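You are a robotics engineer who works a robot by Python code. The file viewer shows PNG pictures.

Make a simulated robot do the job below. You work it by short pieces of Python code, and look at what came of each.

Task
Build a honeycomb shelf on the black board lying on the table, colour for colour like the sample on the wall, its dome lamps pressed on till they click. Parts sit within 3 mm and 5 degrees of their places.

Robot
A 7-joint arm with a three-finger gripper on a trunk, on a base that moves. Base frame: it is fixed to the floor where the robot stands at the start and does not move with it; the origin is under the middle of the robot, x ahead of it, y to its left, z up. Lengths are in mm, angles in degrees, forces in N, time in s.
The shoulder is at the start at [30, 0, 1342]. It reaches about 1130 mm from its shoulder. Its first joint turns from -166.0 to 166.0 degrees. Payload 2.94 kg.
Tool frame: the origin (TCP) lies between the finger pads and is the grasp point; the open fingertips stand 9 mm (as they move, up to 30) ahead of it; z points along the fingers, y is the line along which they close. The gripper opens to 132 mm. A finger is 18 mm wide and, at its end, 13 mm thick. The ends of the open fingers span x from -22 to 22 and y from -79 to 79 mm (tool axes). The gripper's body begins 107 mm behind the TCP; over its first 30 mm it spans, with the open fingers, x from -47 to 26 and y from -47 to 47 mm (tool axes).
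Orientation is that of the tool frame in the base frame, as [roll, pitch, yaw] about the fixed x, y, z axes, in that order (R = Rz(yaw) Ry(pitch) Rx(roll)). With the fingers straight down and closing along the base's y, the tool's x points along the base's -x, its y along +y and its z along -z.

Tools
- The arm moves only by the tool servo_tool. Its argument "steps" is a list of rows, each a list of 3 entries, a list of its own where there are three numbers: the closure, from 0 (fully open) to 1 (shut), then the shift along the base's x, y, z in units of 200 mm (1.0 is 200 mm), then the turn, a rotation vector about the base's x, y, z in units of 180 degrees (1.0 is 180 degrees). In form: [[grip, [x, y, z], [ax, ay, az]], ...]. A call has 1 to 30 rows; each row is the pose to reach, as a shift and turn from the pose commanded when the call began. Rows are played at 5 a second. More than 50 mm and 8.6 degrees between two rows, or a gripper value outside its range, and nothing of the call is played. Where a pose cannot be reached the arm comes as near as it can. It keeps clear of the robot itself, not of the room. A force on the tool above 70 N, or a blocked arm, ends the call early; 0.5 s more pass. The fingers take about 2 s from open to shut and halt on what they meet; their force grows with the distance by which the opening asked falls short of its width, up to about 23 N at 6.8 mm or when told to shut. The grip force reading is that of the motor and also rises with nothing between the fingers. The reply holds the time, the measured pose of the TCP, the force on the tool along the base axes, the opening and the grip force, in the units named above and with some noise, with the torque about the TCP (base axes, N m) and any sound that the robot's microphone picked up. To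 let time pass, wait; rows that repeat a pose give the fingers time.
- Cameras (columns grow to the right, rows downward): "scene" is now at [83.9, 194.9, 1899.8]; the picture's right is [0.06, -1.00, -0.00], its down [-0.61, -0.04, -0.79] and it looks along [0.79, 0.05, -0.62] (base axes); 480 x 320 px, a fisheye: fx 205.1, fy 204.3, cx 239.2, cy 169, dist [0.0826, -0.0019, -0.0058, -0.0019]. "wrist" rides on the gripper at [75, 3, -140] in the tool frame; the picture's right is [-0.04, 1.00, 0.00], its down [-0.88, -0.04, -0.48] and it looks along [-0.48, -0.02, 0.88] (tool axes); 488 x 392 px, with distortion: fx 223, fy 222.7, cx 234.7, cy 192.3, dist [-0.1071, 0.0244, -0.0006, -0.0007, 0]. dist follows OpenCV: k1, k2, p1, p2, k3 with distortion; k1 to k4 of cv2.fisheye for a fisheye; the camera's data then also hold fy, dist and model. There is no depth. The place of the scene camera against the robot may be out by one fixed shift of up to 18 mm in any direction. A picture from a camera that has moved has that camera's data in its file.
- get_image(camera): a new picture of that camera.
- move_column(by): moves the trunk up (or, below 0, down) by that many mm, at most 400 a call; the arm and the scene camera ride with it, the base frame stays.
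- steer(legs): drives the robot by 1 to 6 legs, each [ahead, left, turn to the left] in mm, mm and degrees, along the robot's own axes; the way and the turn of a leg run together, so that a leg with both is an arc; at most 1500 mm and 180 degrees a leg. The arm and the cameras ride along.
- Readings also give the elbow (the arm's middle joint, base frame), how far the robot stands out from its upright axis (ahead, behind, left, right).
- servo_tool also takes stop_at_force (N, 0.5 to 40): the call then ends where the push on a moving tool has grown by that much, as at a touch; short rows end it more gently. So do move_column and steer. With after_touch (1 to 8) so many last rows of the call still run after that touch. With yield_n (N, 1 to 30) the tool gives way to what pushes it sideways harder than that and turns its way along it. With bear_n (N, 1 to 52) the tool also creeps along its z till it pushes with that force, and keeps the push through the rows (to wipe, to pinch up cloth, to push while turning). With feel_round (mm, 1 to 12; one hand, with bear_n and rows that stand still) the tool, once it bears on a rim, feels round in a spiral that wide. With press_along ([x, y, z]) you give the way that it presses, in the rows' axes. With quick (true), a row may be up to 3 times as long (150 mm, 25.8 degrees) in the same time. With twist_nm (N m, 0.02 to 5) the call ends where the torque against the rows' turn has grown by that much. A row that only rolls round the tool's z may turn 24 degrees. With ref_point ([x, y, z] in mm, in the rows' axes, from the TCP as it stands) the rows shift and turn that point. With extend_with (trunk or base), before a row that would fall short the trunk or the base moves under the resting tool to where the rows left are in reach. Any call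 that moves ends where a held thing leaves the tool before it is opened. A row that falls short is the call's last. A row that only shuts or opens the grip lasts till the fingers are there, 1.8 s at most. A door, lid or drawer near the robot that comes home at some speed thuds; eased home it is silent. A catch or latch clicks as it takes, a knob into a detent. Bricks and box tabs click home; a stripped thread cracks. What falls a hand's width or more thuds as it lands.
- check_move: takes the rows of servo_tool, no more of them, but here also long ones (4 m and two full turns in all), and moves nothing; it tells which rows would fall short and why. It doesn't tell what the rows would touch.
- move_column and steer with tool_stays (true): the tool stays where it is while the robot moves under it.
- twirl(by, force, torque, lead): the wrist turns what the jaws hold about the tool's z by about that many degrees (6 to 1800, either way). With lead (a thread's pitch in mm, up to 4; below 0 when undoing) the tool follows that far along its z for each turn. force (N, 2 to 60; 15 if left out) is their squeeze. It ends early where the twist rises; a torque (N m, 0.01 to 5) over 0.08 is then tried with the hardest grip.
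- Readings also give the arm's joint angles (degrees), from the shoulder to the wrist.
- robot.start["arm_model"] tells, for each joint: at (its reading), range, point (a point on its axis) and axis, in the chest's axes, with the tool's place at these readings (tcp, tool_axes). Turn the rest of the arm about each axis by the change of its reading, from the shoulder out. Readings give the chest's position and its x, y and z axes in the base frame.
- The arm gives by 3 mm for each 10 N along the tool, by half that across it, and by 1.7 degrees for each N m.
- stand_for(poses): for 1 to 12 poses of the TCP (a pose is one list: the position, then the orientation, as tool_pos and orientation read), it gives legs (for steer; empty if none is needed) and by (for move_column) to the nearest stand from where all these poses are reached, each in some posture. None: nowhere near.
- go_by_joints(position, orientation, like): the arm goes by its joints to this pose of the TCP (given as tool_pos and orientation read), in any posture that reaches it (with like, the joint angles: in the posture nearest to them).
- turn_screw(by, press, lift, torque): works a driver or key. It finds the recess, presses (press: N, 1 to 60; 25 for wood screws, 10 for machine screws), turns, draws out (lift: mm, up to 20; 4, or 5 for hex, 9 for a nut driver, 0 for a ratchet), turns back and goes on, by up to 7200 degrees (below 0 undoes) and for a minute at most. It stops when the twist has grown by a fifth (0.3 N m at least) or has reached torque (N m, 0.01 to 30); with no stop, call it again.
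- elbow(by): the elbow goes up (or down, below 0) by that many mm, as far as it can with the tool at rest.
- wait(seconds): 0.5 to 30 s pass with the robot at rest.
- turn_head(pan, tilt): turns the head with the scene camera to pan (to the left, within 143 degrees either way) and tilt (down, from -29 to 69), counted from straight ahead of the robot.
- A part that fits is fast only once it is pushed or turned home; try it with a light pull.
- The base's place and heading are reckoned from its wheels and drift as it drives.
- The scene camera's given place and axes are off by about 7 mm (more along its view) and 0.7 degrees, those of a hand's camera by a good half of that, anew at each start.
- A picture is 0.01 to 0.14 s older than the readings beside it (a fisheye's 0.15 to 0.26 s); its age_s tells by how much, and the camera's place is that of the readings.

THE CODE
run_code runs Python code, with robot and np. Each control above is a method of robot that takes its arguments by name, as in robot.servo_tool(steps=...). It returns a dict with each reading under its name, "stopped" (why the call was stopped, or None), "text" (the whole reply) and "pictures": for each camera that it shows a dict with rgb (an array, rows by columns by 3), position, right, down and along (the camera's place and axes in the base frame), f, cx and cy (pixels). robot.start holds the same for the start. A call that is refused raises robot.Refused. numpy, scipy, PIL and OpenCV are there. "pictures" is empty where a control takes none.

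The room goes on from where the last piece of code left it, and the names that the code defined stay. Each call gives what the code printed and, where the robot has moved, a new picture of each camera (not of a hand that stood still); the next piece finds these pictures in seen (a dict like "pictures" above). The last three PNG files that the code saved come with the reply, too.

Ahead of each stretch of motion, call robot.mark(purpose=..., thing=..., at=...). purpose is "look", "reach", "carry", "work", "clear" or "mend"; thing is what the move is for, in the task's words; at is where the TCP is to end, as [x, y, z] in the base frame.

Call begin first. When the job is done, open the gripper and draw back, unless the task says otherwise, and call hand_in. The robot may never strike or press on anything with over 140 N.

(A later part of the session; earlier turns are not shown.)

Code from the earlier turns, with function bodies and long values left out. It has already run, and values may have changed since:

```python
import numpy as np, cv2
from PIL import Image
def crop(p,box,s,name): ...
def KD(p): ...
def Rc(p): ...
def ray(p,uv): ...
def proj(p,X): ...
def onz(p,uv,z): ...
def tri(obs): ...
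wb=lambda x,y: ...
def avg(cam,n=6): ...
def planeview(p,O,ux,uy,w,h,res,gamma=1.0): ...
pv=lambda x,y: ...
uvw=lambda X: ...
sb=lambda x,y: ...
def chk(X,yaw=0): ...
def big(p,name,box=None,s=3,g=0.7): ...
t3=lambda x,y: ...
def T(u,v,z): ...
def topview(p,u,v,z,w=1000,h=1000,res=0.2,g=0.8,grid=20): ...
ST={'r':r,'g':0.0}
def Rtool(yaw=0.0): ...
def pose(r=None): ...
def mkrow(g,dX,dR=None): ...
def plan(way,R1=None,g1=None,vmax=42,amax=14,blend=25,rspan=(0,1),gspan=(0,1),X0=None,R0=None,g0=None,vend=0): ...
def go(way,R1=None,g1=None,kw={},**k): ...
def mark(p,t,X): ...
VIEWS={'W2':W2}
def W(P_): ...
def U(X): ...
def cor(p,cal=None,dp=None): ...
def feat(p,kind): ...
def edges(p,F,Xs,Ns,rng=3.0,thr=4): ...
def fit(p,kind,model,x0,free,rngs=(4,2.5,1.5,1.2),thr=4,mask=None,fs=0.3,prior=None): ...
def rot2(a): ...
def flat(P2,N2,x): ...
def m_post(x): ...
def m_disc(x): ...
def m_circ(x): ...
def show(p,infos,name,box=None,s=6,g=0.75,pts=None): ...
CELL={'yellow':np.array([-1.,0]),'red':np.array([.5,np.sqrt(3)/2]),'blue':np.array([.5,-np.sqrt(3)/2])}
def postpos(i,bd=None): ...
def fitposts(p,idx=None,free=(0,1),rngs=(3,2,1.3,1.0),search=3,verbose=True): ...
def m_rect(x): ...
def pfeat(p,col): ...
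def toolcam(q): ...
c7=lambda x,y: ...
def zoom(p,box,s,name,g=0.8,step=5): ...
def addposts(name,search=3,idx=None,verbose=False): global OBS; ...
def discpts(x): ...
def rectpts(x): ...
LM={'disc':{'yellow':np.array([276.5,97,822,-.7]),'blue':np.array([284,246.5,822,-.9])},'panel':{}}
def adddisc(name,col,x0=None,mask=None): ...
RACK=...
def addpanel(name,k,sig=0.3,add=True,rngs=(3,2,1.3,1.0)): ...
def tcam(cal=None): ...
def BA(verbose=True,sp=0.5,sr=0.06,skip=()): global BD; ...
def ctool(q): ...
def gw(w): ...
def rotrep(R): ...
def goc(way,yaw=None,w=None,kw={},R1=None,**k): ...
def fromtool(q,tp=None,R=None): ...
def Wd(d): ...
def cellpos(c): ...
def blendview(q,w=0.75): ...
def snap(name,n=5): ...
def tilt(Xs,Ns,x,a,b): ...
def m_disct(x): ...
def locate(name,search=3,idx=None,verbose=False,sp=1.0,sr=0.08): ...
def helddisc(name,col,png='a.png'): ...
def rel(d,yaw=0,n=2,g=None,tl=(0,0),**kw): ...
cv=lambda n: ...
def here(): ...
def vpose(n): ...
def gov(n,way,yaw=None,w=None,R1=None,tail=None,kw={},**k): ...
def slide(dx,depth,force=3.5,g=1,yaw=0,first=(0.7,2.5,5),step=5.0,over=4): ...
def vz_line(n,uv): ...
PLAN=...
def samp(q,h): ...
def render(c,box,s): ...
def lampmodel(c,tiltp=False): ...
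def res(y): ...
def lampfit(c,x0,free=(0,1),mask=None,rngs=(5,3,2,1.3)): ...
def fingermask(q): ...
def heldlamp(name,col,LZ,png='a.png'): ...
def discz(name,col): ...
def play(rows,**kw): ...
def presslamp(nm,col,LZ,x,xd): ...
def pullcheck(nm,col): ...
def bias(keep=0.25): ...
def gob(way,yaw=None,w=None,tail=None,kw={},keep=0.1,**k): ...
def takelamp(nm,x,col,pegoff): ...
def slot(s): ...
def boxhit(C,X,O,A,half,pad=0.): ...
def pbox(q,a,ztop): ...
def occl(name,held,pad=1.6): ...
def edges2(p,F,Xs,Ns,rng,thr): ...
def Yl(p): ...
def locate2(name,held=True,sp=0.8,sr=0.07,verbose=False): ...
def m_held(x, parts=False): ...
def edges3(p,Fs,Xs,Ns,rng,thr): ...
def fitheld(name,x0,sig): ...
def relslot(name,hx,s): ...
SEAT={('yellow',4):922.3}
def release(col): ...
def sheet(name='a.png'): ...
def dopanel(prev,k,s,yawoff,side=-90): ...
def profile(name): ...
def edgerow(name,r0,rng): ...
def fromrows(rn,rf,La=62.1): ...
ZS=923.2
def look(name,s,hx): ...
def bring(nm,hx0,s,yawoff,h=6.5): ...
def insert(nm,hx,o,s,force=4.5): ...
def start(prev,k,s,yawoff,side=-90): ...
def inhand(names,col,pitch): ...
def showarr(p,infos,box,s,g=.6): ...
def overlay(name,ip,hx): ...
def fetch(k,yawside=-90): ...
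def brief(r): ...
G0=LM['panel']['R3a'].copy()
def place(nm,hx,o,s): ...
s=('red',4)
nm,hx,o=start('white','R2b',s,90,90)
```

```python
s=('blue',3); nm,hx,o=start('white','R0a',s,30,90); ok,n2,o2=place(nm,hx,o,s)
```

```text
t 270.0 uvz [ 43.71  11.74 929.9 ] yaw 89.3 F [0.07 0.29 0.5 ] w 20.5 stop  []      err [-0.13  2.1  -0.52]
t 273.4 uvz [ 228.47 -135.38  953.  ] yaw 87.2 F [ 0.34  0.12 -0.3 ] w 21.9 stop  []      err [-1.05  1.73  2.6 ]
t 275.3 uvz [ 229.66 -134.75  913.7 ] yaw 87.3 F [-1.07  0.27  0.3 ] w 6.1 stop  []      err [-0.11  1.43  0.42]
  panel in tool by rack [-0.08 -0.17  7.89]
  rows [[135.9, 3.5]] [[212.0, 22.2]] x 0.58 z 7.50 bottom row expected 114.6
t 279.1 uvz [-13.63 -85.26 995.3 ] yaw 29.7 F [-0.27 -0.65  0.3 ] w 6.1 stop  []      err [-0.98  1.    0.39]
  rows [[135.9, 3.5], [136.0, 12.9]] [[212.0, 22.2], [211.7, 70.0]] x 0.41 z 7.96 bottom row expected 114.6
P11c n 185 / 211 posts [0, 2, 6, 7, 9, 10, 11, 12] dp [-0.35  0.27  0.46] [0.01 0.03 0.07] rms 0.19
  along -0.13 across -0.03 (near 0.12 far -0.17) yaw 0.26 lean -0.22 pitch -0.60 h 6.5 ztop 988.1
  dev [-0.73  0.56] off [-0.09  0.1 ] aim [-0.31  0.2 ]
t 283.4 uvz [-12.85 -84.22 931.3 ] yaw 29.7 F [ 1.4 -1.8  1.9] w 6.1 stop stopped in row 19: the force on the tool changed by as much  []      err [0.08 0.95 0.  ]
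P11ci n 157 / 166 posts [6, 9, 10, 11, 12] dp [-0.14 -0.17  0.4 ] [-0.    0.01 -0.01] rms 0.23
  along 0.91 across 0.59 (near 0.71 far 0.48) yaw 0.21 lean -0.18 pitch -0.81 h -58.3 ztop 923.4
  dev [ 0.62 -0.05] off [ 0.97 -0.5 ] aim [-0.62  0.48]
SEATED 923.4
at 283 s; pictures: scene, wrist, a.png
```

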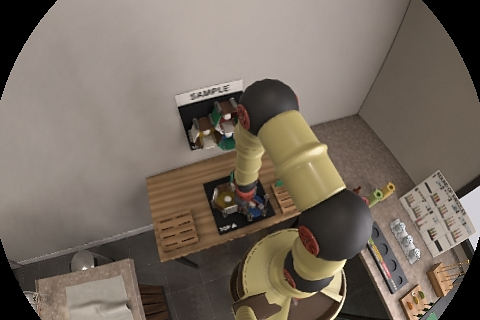

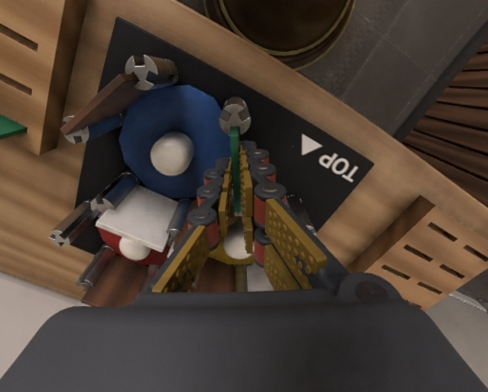

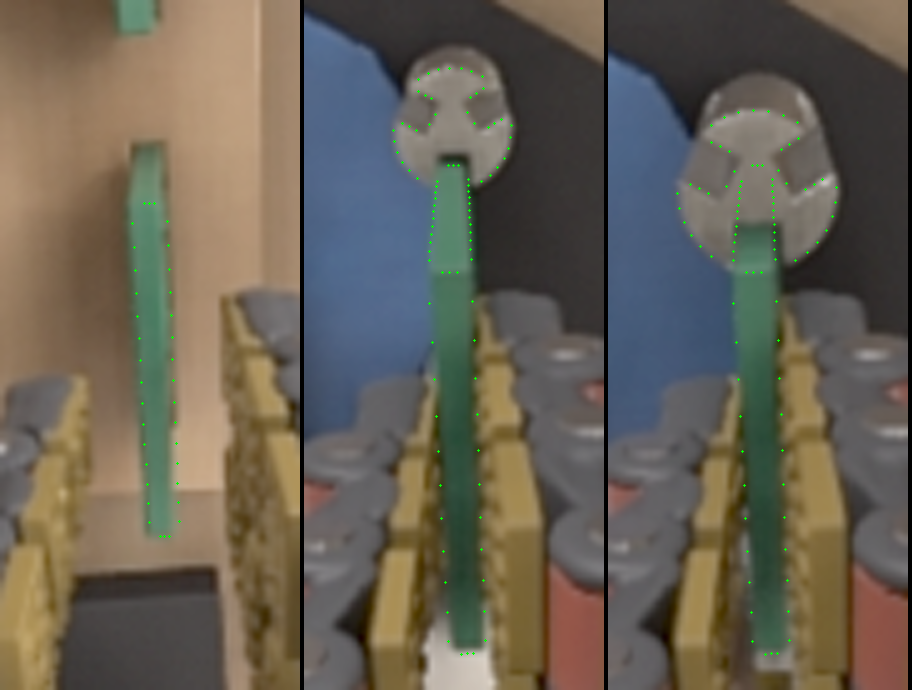

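```python
s=('blue',4); nm,hx,o=start('green','R0b',s,90,90); ok,n2,o2=place(nm,hx,o,s)
```

```text
t 284.3 uvz [-11.93 -83.84 931.4 ] yaw 29.7 F [-0.32 -0.44 -0.3 ] w 20.8 stop  []      err [0.15 2.17 0.35]
t 288.2 uvz [ 319.28 -141.34  949.1 ] yaw 87.1 F [-0.51  0.03  0.2 ] w 20.8 stop  []      err [-0.14 -0.5  -0.23]
t 290.2 uvz [ 318.88 -138.87  913.7 ] yaw 87.0 F [-0.17 -0.27  2.4 ] w 6.2 stop  []      err [-0.09  1.27  0.1 ]
  panel in tool by rack [-0.05  0.54  8.04]
  rows [[135.9, 5.2]] [[212.5, 3.7]] x 0.27 z 7.28 bottom row expected 115.2
t 294.3 uvz [  43.22 -119.45  997.1 ] yaw 89.5 F [0.12 0.07 0.4 ] w 6.2 stop  []      err [0.07 0.69 2.22]
  rows [[135.9, 5.2], [135.5, 9.3]] [[212.5, 3.7], [212.6, 14.7]] x 0.75 z 6.69 bottom row expected 114.8
P12c n 176 / 197 posts [0, 1, 2, 5, 6, 7, 8, 9, 10, 12] dp [ 0.14 -0.63 -0.51] [ 0.05 -0.02 -0.01] rms 0.22
  along 1.42 across -0.79 (near -0.79 far -0.78) yaw -0.01 lean 0.02 pitch -0.04 h 8.6 ztop 990.3
  dev [ 0.89 -0.77] off [ 1.42 -0.8 ] aim [-0.93  0.38]
t 298.5 uvz [  43.56 -119.33  929.3 ] yaw 89.5 F [-0.22 -0.05  0.2 ] w 6.2 stop stopped in row 19: the force on the tool changed by as much  []      err [0.59 0.74 0.  ]
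P12ci n 95 / 106 posts [0, 1, 9, 10, 12] dp [-0.43  0.39  0.61] [ 0.02  0.   -0.05] rms 0.22
  along 0.45 across 0.69 (near 0.70 far 0.68) yaw 0.02 lean -0.01 pitch -0.04 h -58.1 ztop 923.5
  dev [0.69 0.37] off [0.46 0.69] aim [-0.07 -0.48]
SEATED 923.5
at 299 s; pictures: scene, wrist, a.png
```

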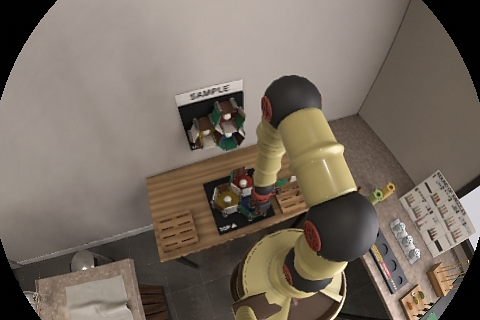

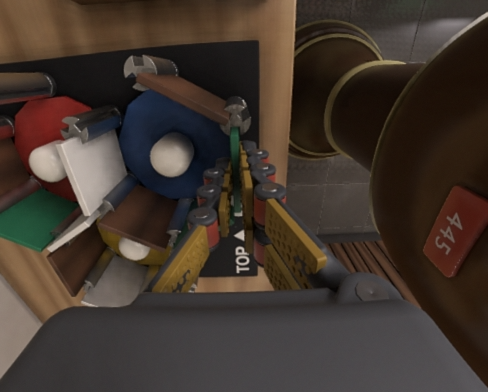

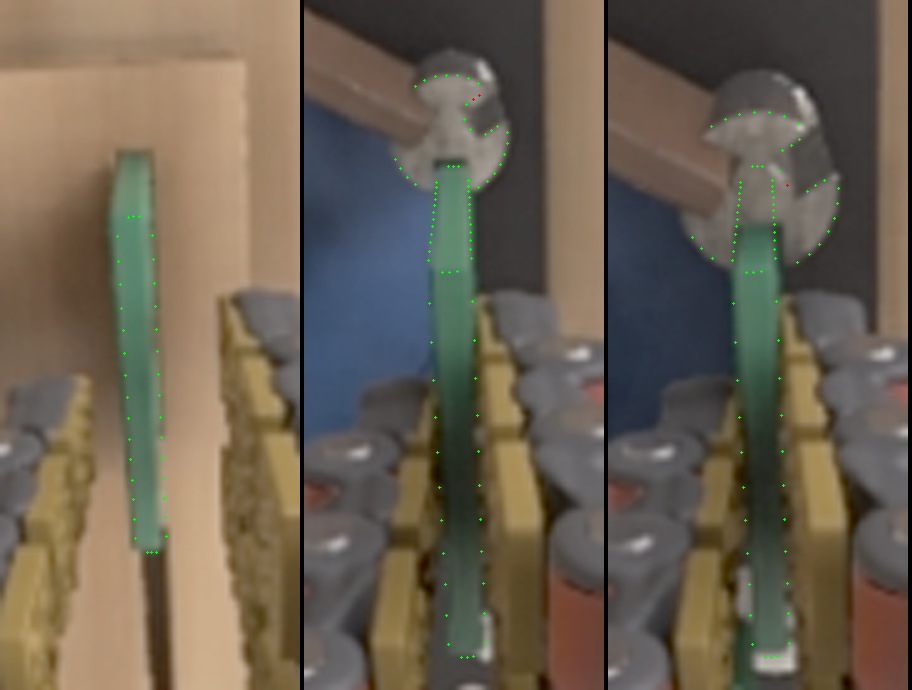

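```python
s=('red',5); nm,hx,o=start('green','R3a',s,150,90); print(ST['r']['joint angles']); ok,n2,o2=place(nm,hx,o,s)
```

```text
t 299.5 uvz [  43.56 -119.74  928.9 ] yaw 89.5 F [-0.13 -1.31  1.1 ] w 20.8 stop  []      err [ 0.57  0.34 -0.41]
t 302.7 uvz [237.34  -2.91 950.8 ] yaw 87.6 F [ 0.48 -0.12 -0.2 ] w 20.8 stop  []      err [1.38 1.1  1.22]
t 304.8 uvz [234.89  -1.98 913.1 ] yaw 86.9 F [0.15 0.99 0.  ] w 6.1 stop  []      err [0.15 2.12 0.43]
  panel in tool by rack [0.65 1.2  7.93]
  rows [[134.8, 2.0]] [[214.1, 25.5]] x -0.05 z 5.73 bottom row expected 116.0
t 308.7 uvz [101.29  44.   993.  ] yaw 149.2 F [ 1.04  0.05 -1.2 ] w 6.1 stop  []      err [-0.79  2.38 -0.54]
  rows [[134.6, 9.9], [133.4, 7.1]] [[214.1, 25.5], [211.7, 56.4]] x 1.94 z 5.43 bottom row expected 114.0
P13c n 124 / 129 posts [0, 1, 2, 3, 6, 7, 8] dp [-0.16 -0.17  0.08] [-0.03 -0.01  0.04] rms 0.22
  along 2.87 across 1.29 (near 1.19 far 1.38) yaw -0.17 lean -0.13 pitch 0.11 h 5.8 ztop 987.5
  dev [-0.42  1.45] off [0.36 3.13] aim [-0.59 -2.33]
[10.0, 17.3, 43.4, 95.8, 0.5, 23.2, -160.3]
t 309.5 uvz [102.06  41.33 990.6 ] yaw 149.2 F [-0.22  0.78 -0.3 ] w 6.1 stop  []      err [0.49 2.   0.29]
P13d n 125 / 130 posts [0, 1, 2, 3, 6, 7, 8, 11] dp [-0.28 -0.31 -0.52] [-0.04 -0.03  0.03] rms 0.18
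  along 0.62 across -0.67 (near -0.78 far -0.56) yaw -0.20 lean -0.12 pitch 0.16 h 3.4 ztop 985.1
  dev [0.69 0.92] off [0.89 0.19] aim [-0.51  0.31]
t 313.8 uvz [ 99.83  41.48 930.3 ] yaw 149.3 F [ 0.53 -0.34  2.5 ] w 6.1 stop stopped in row 19: the force on the tool changed by as much  []      err [-0.8   1.99  0.  ]
P13di n 103 / 108 posts [1, 2, 6, 7, 8] dp [-0.39 -0.39 -0.18] [-0.03 -0.01  0.01] rms 0.22
  along 0.02 across 0.96 (near 0.87 far 1.05) yaw -0.16 lean -0.03 pitch 0.05 h -57.1 ztop 924.6
  dev [-0.7   0.71] off [-0.82  0.5 ] aim [ 0.43 -0.11]
SEATED 924.6
at 314 s; pictures: scene, wrist, a.png
```

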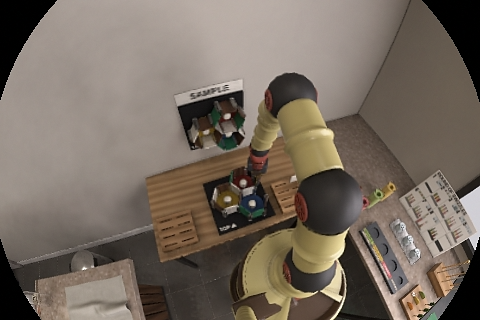

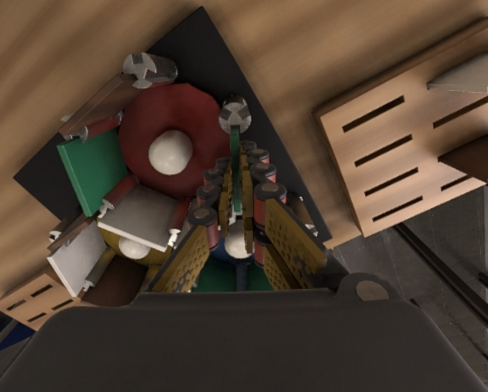

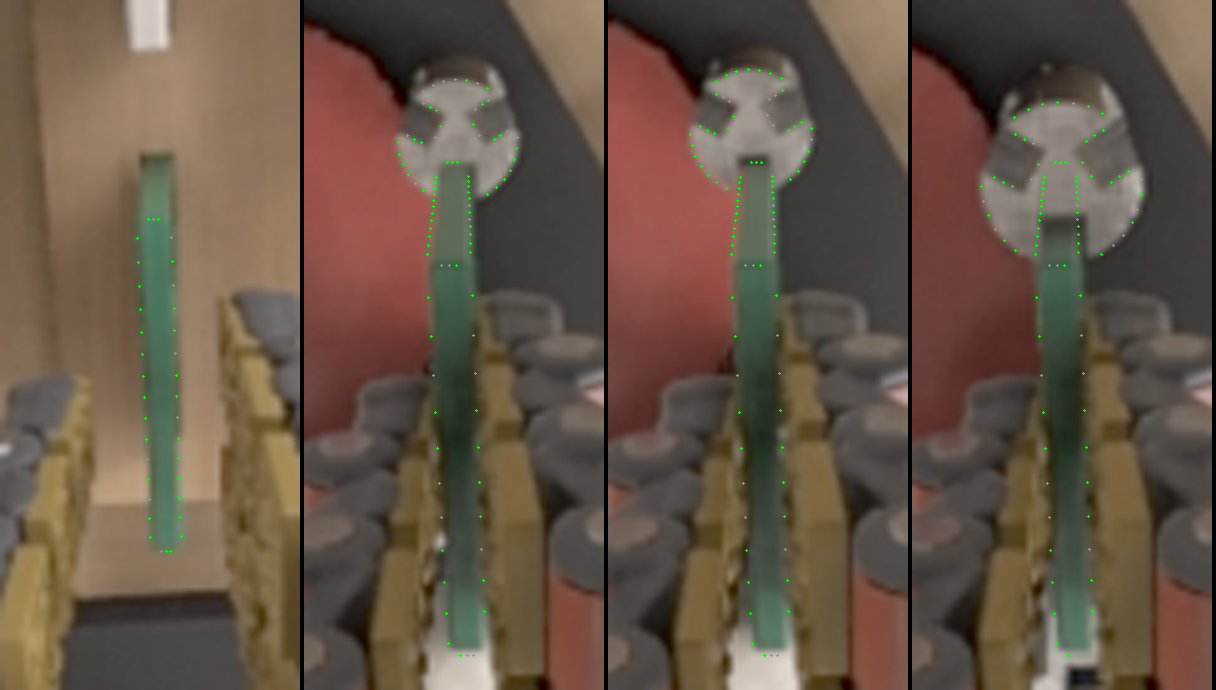

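```python
h2=inhand(['P13c','P13d'],'green',hx[5]); o3=relslot(n2,h2,s); assert abs(o3['ztop']-ZS)<1.0; SEAT[s]=round(o3['ztop'],1)
s=('red',0); nm,hx,o=start('green','R1b',s,30,90); ok,n2,o2=place(nm,hx,o,s)
```

```text
rows [[133.5, 9.4], [133.5, 9.6]] [[211.7, 56.5], [211.7, 60.3]] x 2.49 z 5.60 bottom row expected 113.4
  along 0.57 across 0.96 (near 0.87 far 1.05) yaw -0.16 lean -0.03 pitch 0.05 h -57.2 ztop 924.4
Traceback (most recent call last):
  File "code88", line 2, in <module>
    h2=inhand(['P13c','P13d'],'green',hx[5]); o3=relslot(n2,h2,s); assert abs(o3['ztop']-ZS)<1.0; SEAT[s]=round(o3['ztop'],1)
                                                                          ^^^^^^^^^^^^^^^^^^^^^^
AssertionError
at 314 s; pictures: none, as the robot has not moved
```

```python
s=('red',0); nm,hx,o=start('green','R1b',s,30,90); ok,n2,o2=place(nm,hx,o,s)
```

```text
t 314.8 uvz [ 99.61  41.43 930.  ] yaw 149.3 F [-0.36 -0.22  0.3 ] w 20.5 stop  []      err [-1.03  1.94 -0.28]
t 318.4 uvz [322.08 -96.04 949.6 ] yaw 87.3 F [0.44 0.1  0.4 ] w 20.5 stop  []      err [ 0.52  0.8  -0.14]
t 320.4 uvz [320.99 -95.05 914.1 ] yaw 87.3 F [ 1.43 -0.46  1.4 ] w 6.0 stop  []      err [-0.97  1.54  0.23]
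  panel in tool by rack [0.93 0.05 8.39]
  rows [[135.3, 1.9]] [[212.6, 2.5]] x 0.52 z 6.93 bottom row expected 115.1
t 324.5 uvz [102.1  109.19 994.9 ] yaw 29.5 F [-0.46 -0.19 -0.4 ] w 6.0 stop  []      err [-0.23  1.43 -0.58]
  rows [[135.3, 1.9], [135.1, 15.5]] [[212.6, 2.5], [211.8, 41.2]] x 1.07 z 7.21 bottom row expected 114.4
P14c n 102 / 108 posts [0, 1, 2, 3, 4, 5, 6, 9] dp [-0.58  0.13  0.11] [ 0.01 -0.02 -0.05] rms 0.22
  along 0.29 across -0.47 (near -0.51 far -0.43) yaw -0.07 lean 0.34 pitch -0.31 h 5.7 ztop 987.4
  dev [-0.31  0.66] off [-0.27 -0.48] aim [0.1  0.85]
t 329.0 uvz [100.69 108.1  929.5 ] yaw 29.5 F [-0.61 -0.77  1.  ] w 6.0 stop stopped in row 20: the force on the tool changed by as much  []      err [-1.15  0.75  0.  ]
P14ci n 66 / 80 posts [0, 1, 2, 5, 6, 9] dp [-0.01 -0.36 -0.18] [ 0.02 -0.   -0.09] rms 0.28
  along 0.22 across -0.60 (near -0.64 far -0.56) yaw -0.08 lean 0.17 pitch -0.16 h -59.1 ztop 922.6
  dev [-0.61 -0.6 ] off [-0.42 -0.48] aim [0.08 0.15]
SEATED 922.6
at 329 s; pictures: scene, wrist, a.png
```

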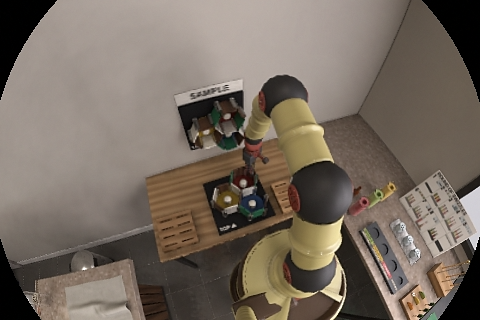

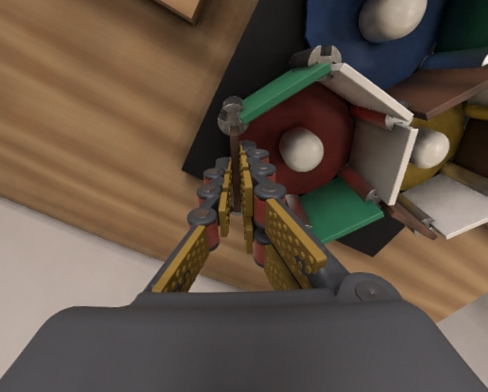

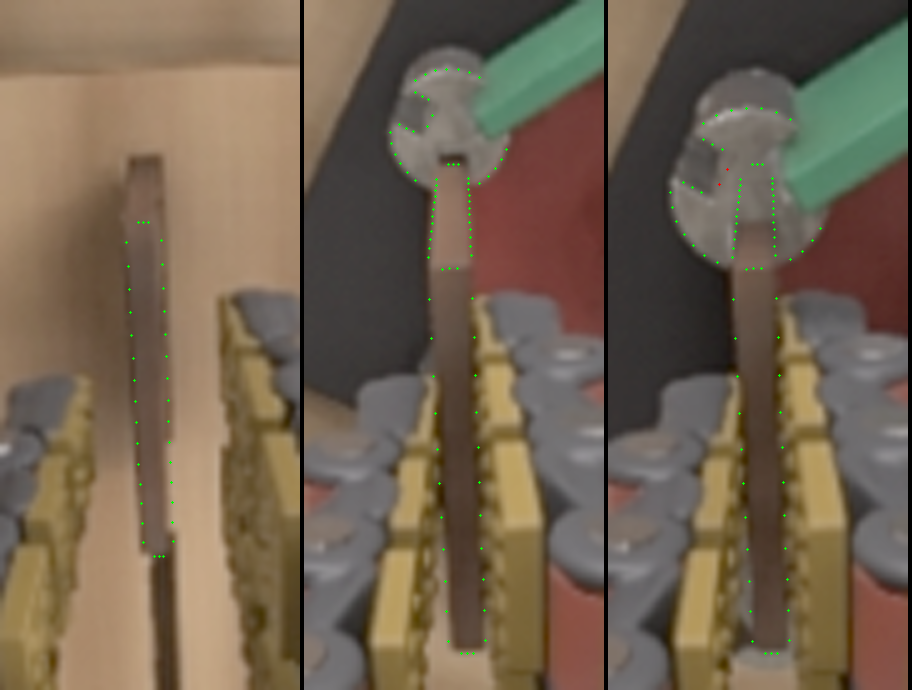

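```python
s=('blue',0); nm,hx,o=start('brown','R3b',s,30,90); ok,n2,o2=place(nm,hx,o,s); print(SEAT)
```

```text
t 330.0 uvz [102.17 107.42 929.6 ] yaw 29.4 F [-0.15 -0.17 -0.3 ] w 20.9 stop  []      err [-0.05 -0.57  0.  ]
t 333.6 uvz [327.07  -5.4  950.  ] yaw 87.0 F [-0.22 -0.46  0.6 ] w 21.8 stop  []      err [ 1.33  3.04 -0.42]
t 335.7 uvz [325.51  -9.13 914.5 ] yaw 87.5 F [-0.43  1.55  0.7 ] w 5.9 stop  []      err [ 0.17 -0.04  0.45]
  panel in tool by rack [-0.02 -1.59  8.77]
  rows [[135.4, 11.7]] [[211.7, 50.9]] x 0.68 z 7.88 bottom row expected 114.9
t 339.4 uvz [101.37 -20.49 995.2 ] yaw 29.6 F [-0.32 -0.02  0.2 ] w 5.9 stop  []      err [ 0.4   1.85 -0.68]
  rows [[135.4, 11.7], [135.4, 22.5]] [[211.7, 50.9], [211.6, 35.0]] x 0.74 z 7.85 bottom row expected 114.8
P15c n 117 / 121 posts [3, 4, 5, 6, 8, 10, 11, 12] dp [-0.53 -0.86  0.22] [0.02 0.01 0.02] rms 0.23
  along -0.28 across 0.34 (near 0.42 far 0.26) yaw 0.14 lean 0.02 pitch 0.36 h 6.0 ztop 987.7
  dev [0.42 0.01] off [0.16 0.41] aim [ 0.07 -0.41]
t 343.8 uvz [101.1  -21.15 930.3 ] yaw 29.6 F [-0.92 -0.39  1.3 ] w 5.9 stop stopped in row 20: the force on the tool changed by as much  []      err [0.59 1.59 0.  ]
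P15ci n 83 / 88 posts [3, 4, 5, 10, 11, 12] dp [-0.93 -0.33 -0.07] [0.03 0.   0.02] rms 0.29
  along -0.16 across 0.16 (near 0.21 far 0.11) yaw 0.09 lean 0.01 pitch 0.31 h -59.1 ztop 922.6
  dev [0.23 0.14] off [0.06 0.22] aim [ 0.06 -0.14]
SEATED 922.6
{('yellow', 4): 922.3, ('red', 2): np.float64(922.2), ('red', 1): np.float64(924.1), ('yellow', 1): np.float64(923.4), ('yellow', 2): np.float64(923.1), ('yellow', 5): np.float64(923.5), ('blue', 5): np.float64(923.1), ('yellow', 3): np.float64(923.2), ('red', 3): np.float64(923.0), ('red', 4): np.float64(922.1), ('blue', 3): np.float64(923.4), ('blue', 4): np.float64(923.5), ('red', 5): np.float64(924.6), ('red', 0): np.float64(922.6), ('blue', 0): np.float64(922.6)}
at 344 s; pictures: scene, wrist, a.png
```

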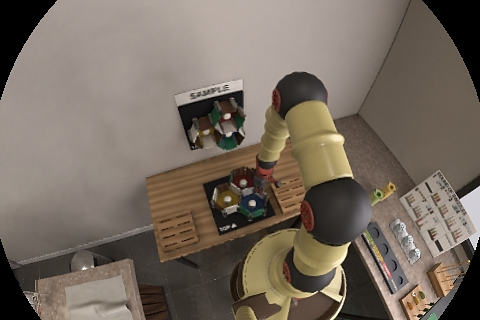

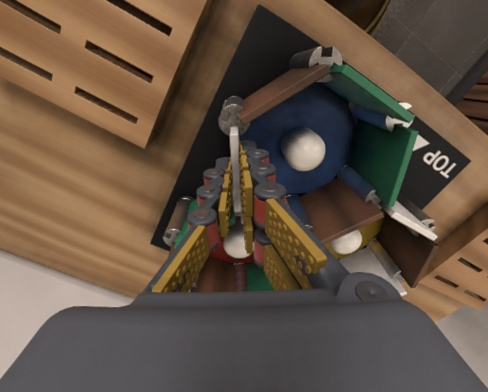

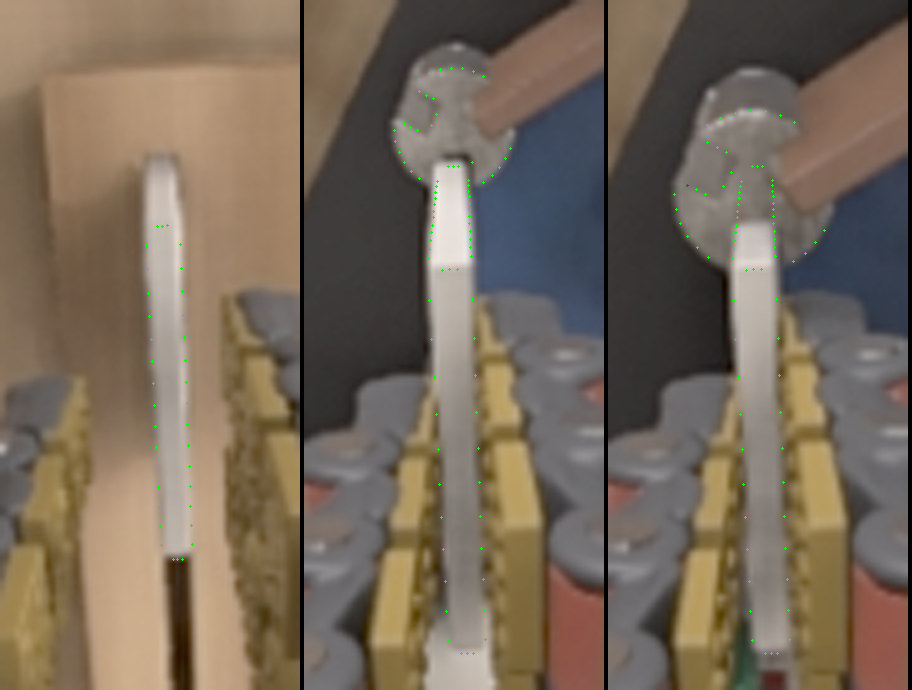

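```python
u0=U(here()[0]); mark('clear','honeycomb shelf',W([30,-10,1130])); play([mkrow(gw(21),[0,0,0])])
gob([[u0[0],u0[1],1000],[30,-10,1130]],0,131.5,blend=30,rspan=(.3,1),gspan=(.3,1),vmax=30,amax=10)
q=snap('END',8); c,ip=locate2('END',held=False)
Image.fromarray(showarr(c,[],(100,10,380,250),5,g=.7)).save('a.png')
infs=[ip]
for ss in PLAN:
    sp,sa=slot(ss); Xs,Ns=m_rect(np.r_[sp,ZS,sa,63,5.8]); infs.append(dict(uv=proj(c,Xs)))
Image.fromarray(showarr(c,infs,(100,10,380,250),5,g=.7)).save('b.png')
S4=avg('scene',8); Image.fromarray(zoom(S4,(165,75,300,240),7,None,0.7,20)).save('c.png')
```

```text
t 344.6 uvz [101.12 -21.46 930.4 ] yaw 29.6 F [ 0.07 -0.53 -0.4 ] w 20.7 stop  []      err [0.6  1.28 0.1 ]
t 347.5 uvz [  29.01   -8.06 1129.4 ] yaw -0.2 F [ 0.85 -0.32  0.5 ] w 131.3 stop  []      err [-0.22  2.93 -0.59]
END n 191 / 214 posts [0, 1, 2, 3, 4, 5, 6, 7, 8, 9, 10, 11, 12] dp [-0.27 -0.56  0.61] [-0.   -0.01 -0.03] rms 0.24
at 347 s; pictures: scene, wrist, a.png, b.png, c.png
```

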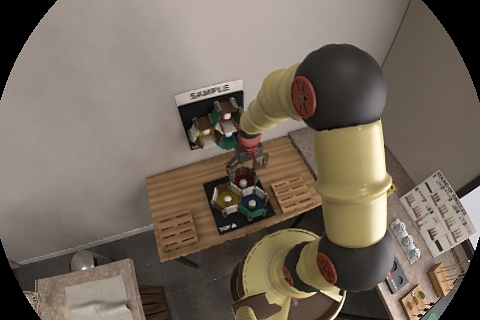

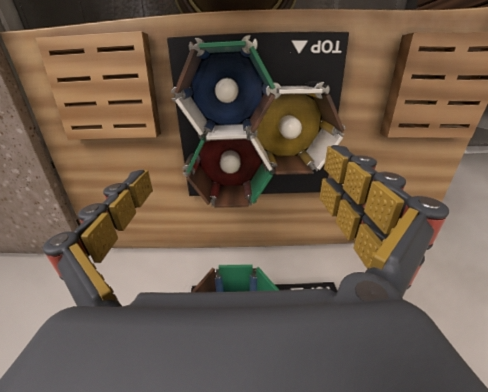

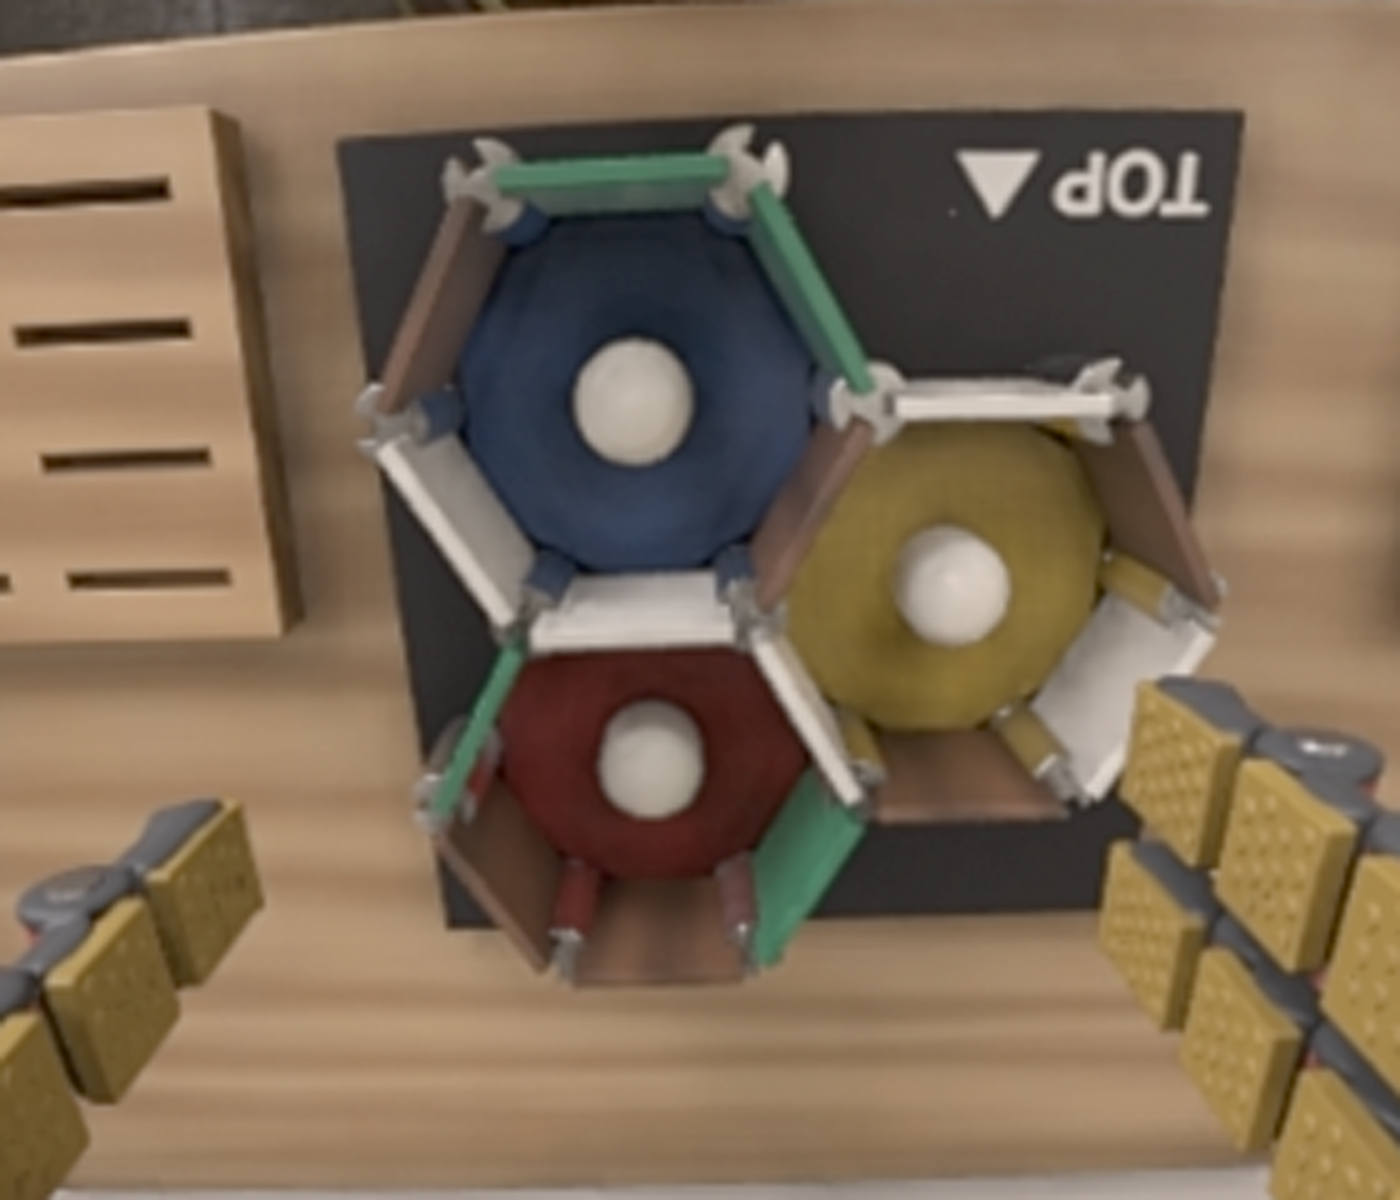

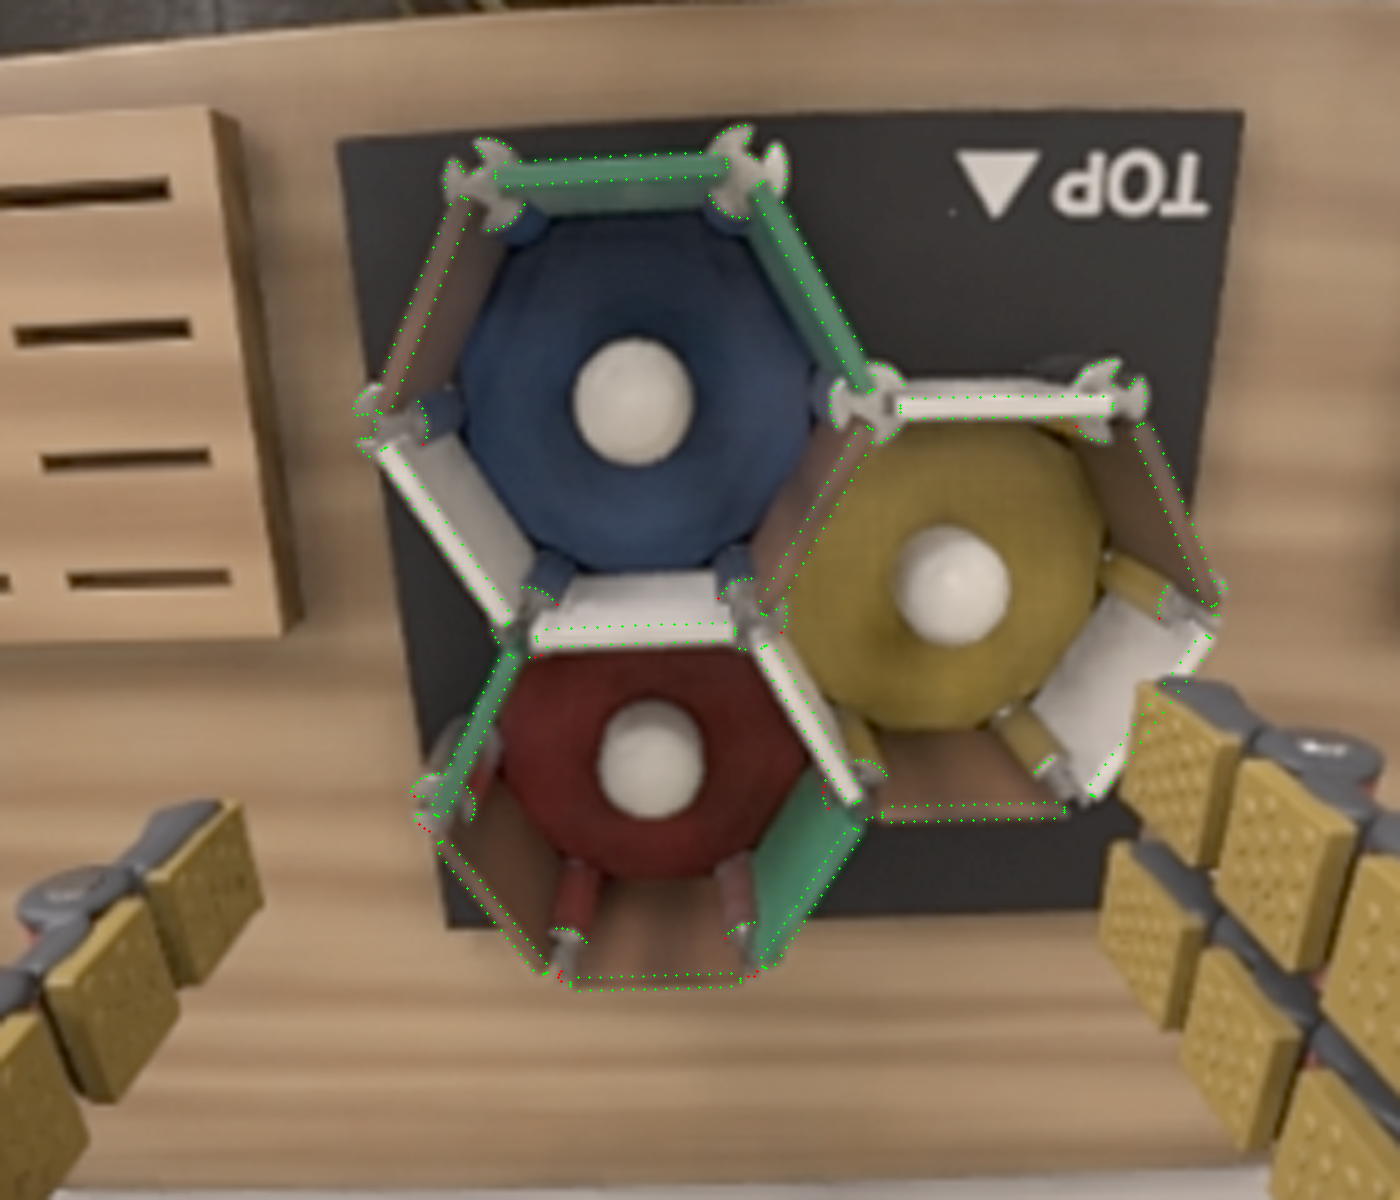

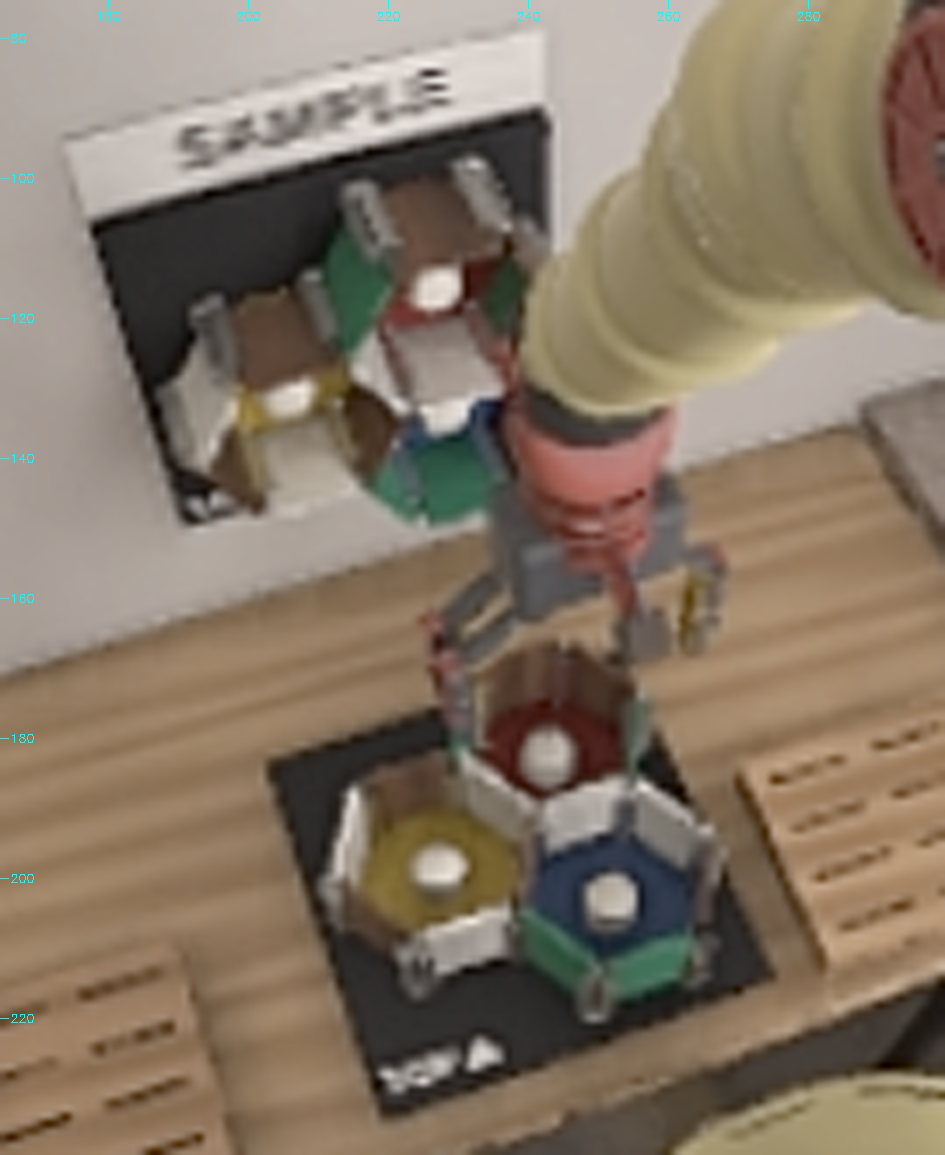

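```python
for col in CELL:
    cp=cellpos(col); x,f=fit(c,feat(c,'b')+feat(c,'g')*.3 if col!='blue' else 'r',lampmodel(c),[*cp,845.7,33.7,18.95,9],(0,1),rngs=(3,2,1.3)); print(col,'lamp off',x[:2]-cp,'%.2f %.2f'%(f['rms'],f['frac']))
for n,cols in (('P3gi',('red','blue')),('P4di',('yellow',)),('P7di',('blue','red')),('P10di',('red','blue')),('P1f',('yellow','red'))):
    cc=cv(n)
    for col in cols:
        cp=cellpos(col); x,f=fit(cc,feat(cc,'b')+feat(cc,'g')*.3 if col!='blue' else 'r',lampmodel(cc),[*cp,845.7,33.7,18.95,9],(0,1),rngs=(3,2,1.3)); print(n,col,'lamp off',x[:2]-cp,'%.2f %.2f'%(f['rms'],f['frac']))
for ss in PLAN:
    sp,sa=slot(ss); F=pfeat(c,PLAN[ss]) if PLAN[ss]!='brown' else Yl(c)
    x,f=fit(c,F,m_rect,[*sp,ZS,sa,63,5.8],(0,1,3),rngs=(1.5,1.0),thr=3,prior=lambda x:[(x[0]-sp[0])/8,(x[1]-sp[1])/8]); print(ss,PLAN[ss],(x[:2]-sp).round(1),'%.1f deg  frac %.2f'%(x[3]-sa,f['frac']))
Image.fromarray(np.hstack([zoom(VIEWS[n],(340,20,488,310),4,None,0.6,20) for n in ('P3fi','P3gi')])).save('a.png')
```

```text
yellow lamp off [-0.35  1.36] 0.19 0.95
red lamp off [0.08 1.37] 0.11 1.00
blue lamp off [-0.29 -0.31] 0.20 1.00
P3gi red lamp off [-0.02  0.6 ] 0.17 1.00
P3gi blue lamp off [-0.43 -1.16] 0.13 0.82
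P4di yellow lamp off [0.05 0.86] 0.09 0.95
P7di blue lamp off [-0.59 -0.36] 0.13 0.93
P7di red lamp off [-0.03  1.52] 0.20 1.00
P10di red lamp off [-0.28  1.17] 0.18 1.00
P10di blue lamp off [-0.79 -0.75] 0.16 1.00
P1f yellow lamp off [0.29 1.21] 0.11 1.00
P1f red lamp off [0.73 1.23] 0.24 1.00
('red', 0) brown [ 0.5 -1.4] 0.0 deg  frac 0.69
('red', 1) brown [0. 0.] 0.0 deg  frac 0.00
('red', 2) green [-0.  -1.9] -1.0 deg  frac 0.75
('red', 3) white [ 1.1 -0.4] 0.2 deg  frac 1.00
('red', 4) white [1.7 0.5] 0.2 deg  frac 0.64
('red', 5) green [-1.1 -1.1] 0.1 deg  frac 1.00
('yellow', 1) brown [ 0.9 -0.2] -0.2 deg  frac 0.92
('yellow', 2) white [ 0.2 -0.8] -0.2 deg  frac 0.61
('yellow', 3) brown [-0.6  0.4] 1.0 deg  frac 0.69
('yellow', 4) white [ 0.7 -0.3] 0.5 deg  frac 0.97
('yellow', 5) brown [1.8 1.2] 0.5 deg  frac 0.53
('blue', 0) white [ 0.2 -0.2] 0.3 deg  frac 1.00
('blue', 3) green [ 1.1 -1.1] 0.2 deg  frac 0.94
('blue', 4) green [0.2 0.3] 0.4 deg  frac 1.00
('blue', 5) brown [ 0.2 -0.1] 0.1 deg  frac 0.78
at 347 s; pictures: a.png
```

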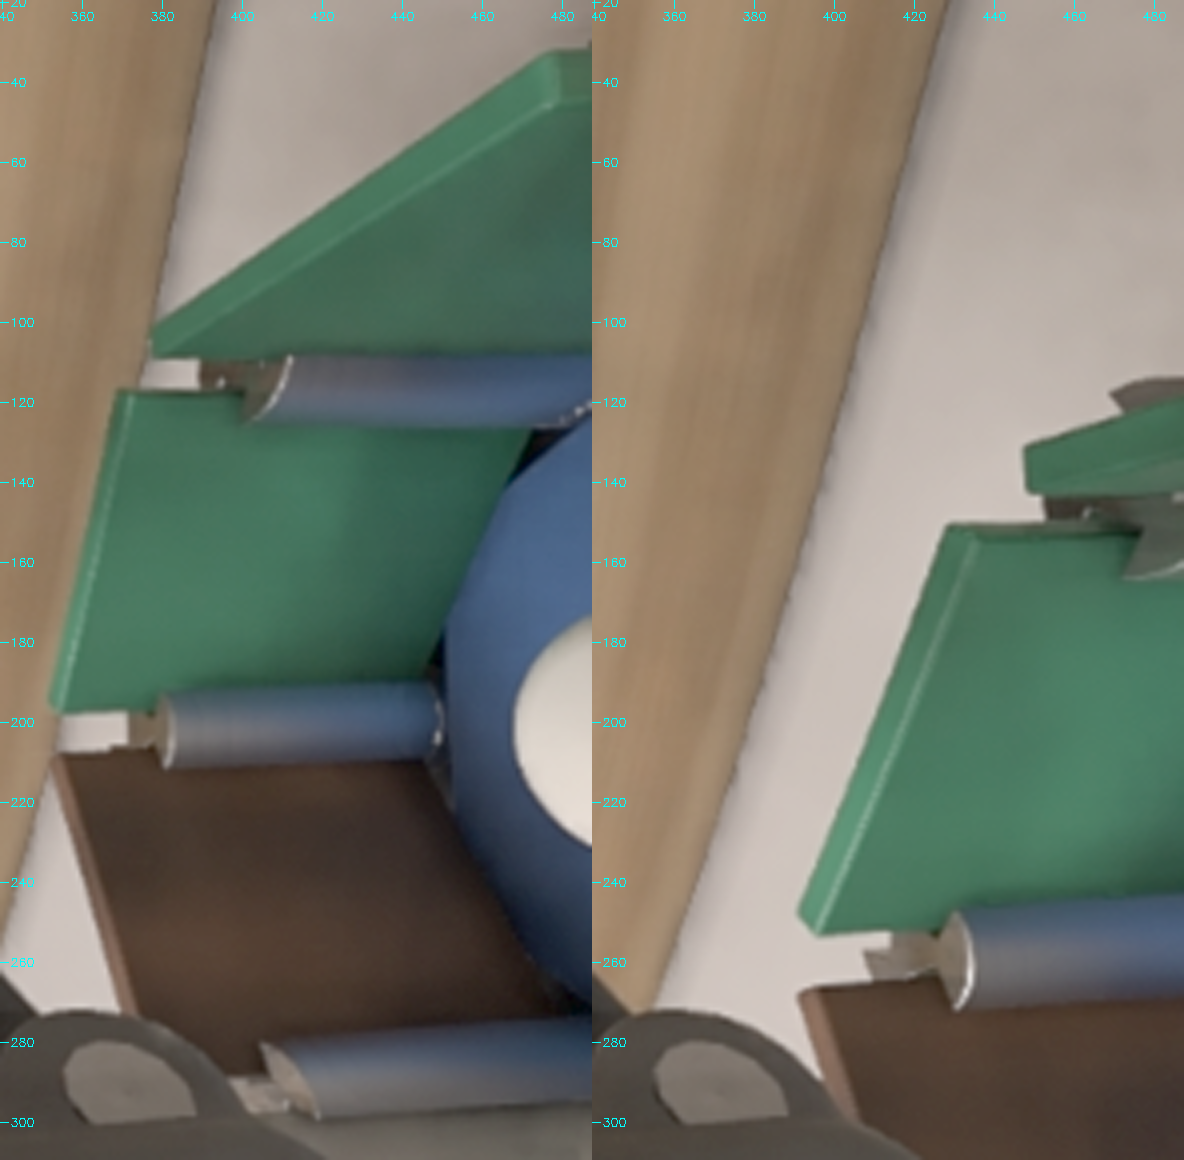

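```python
from PIL import Image
r=robot.get_image(camera="wrist")
p=r["pictures"]["wrist"]
Image.fromarray(np.asarray(p["rgb"]).astype(np.uint8)).resize((1464,1176),Image.LANCZOS).save("final_wrist.png")
r2=robot.get_image(camera="scene")
p2=r2["pictures"]["scene"]
Image.fromarray(np.asarray(p2["rgb"]).astype(np.uint8)).resize((1440,960),Image.LANCZOS).save("final_scene.png")
print(r2["text"])
```

```text
taken
at 347 s; pictures: final_wrist.png, final_scene.png
```

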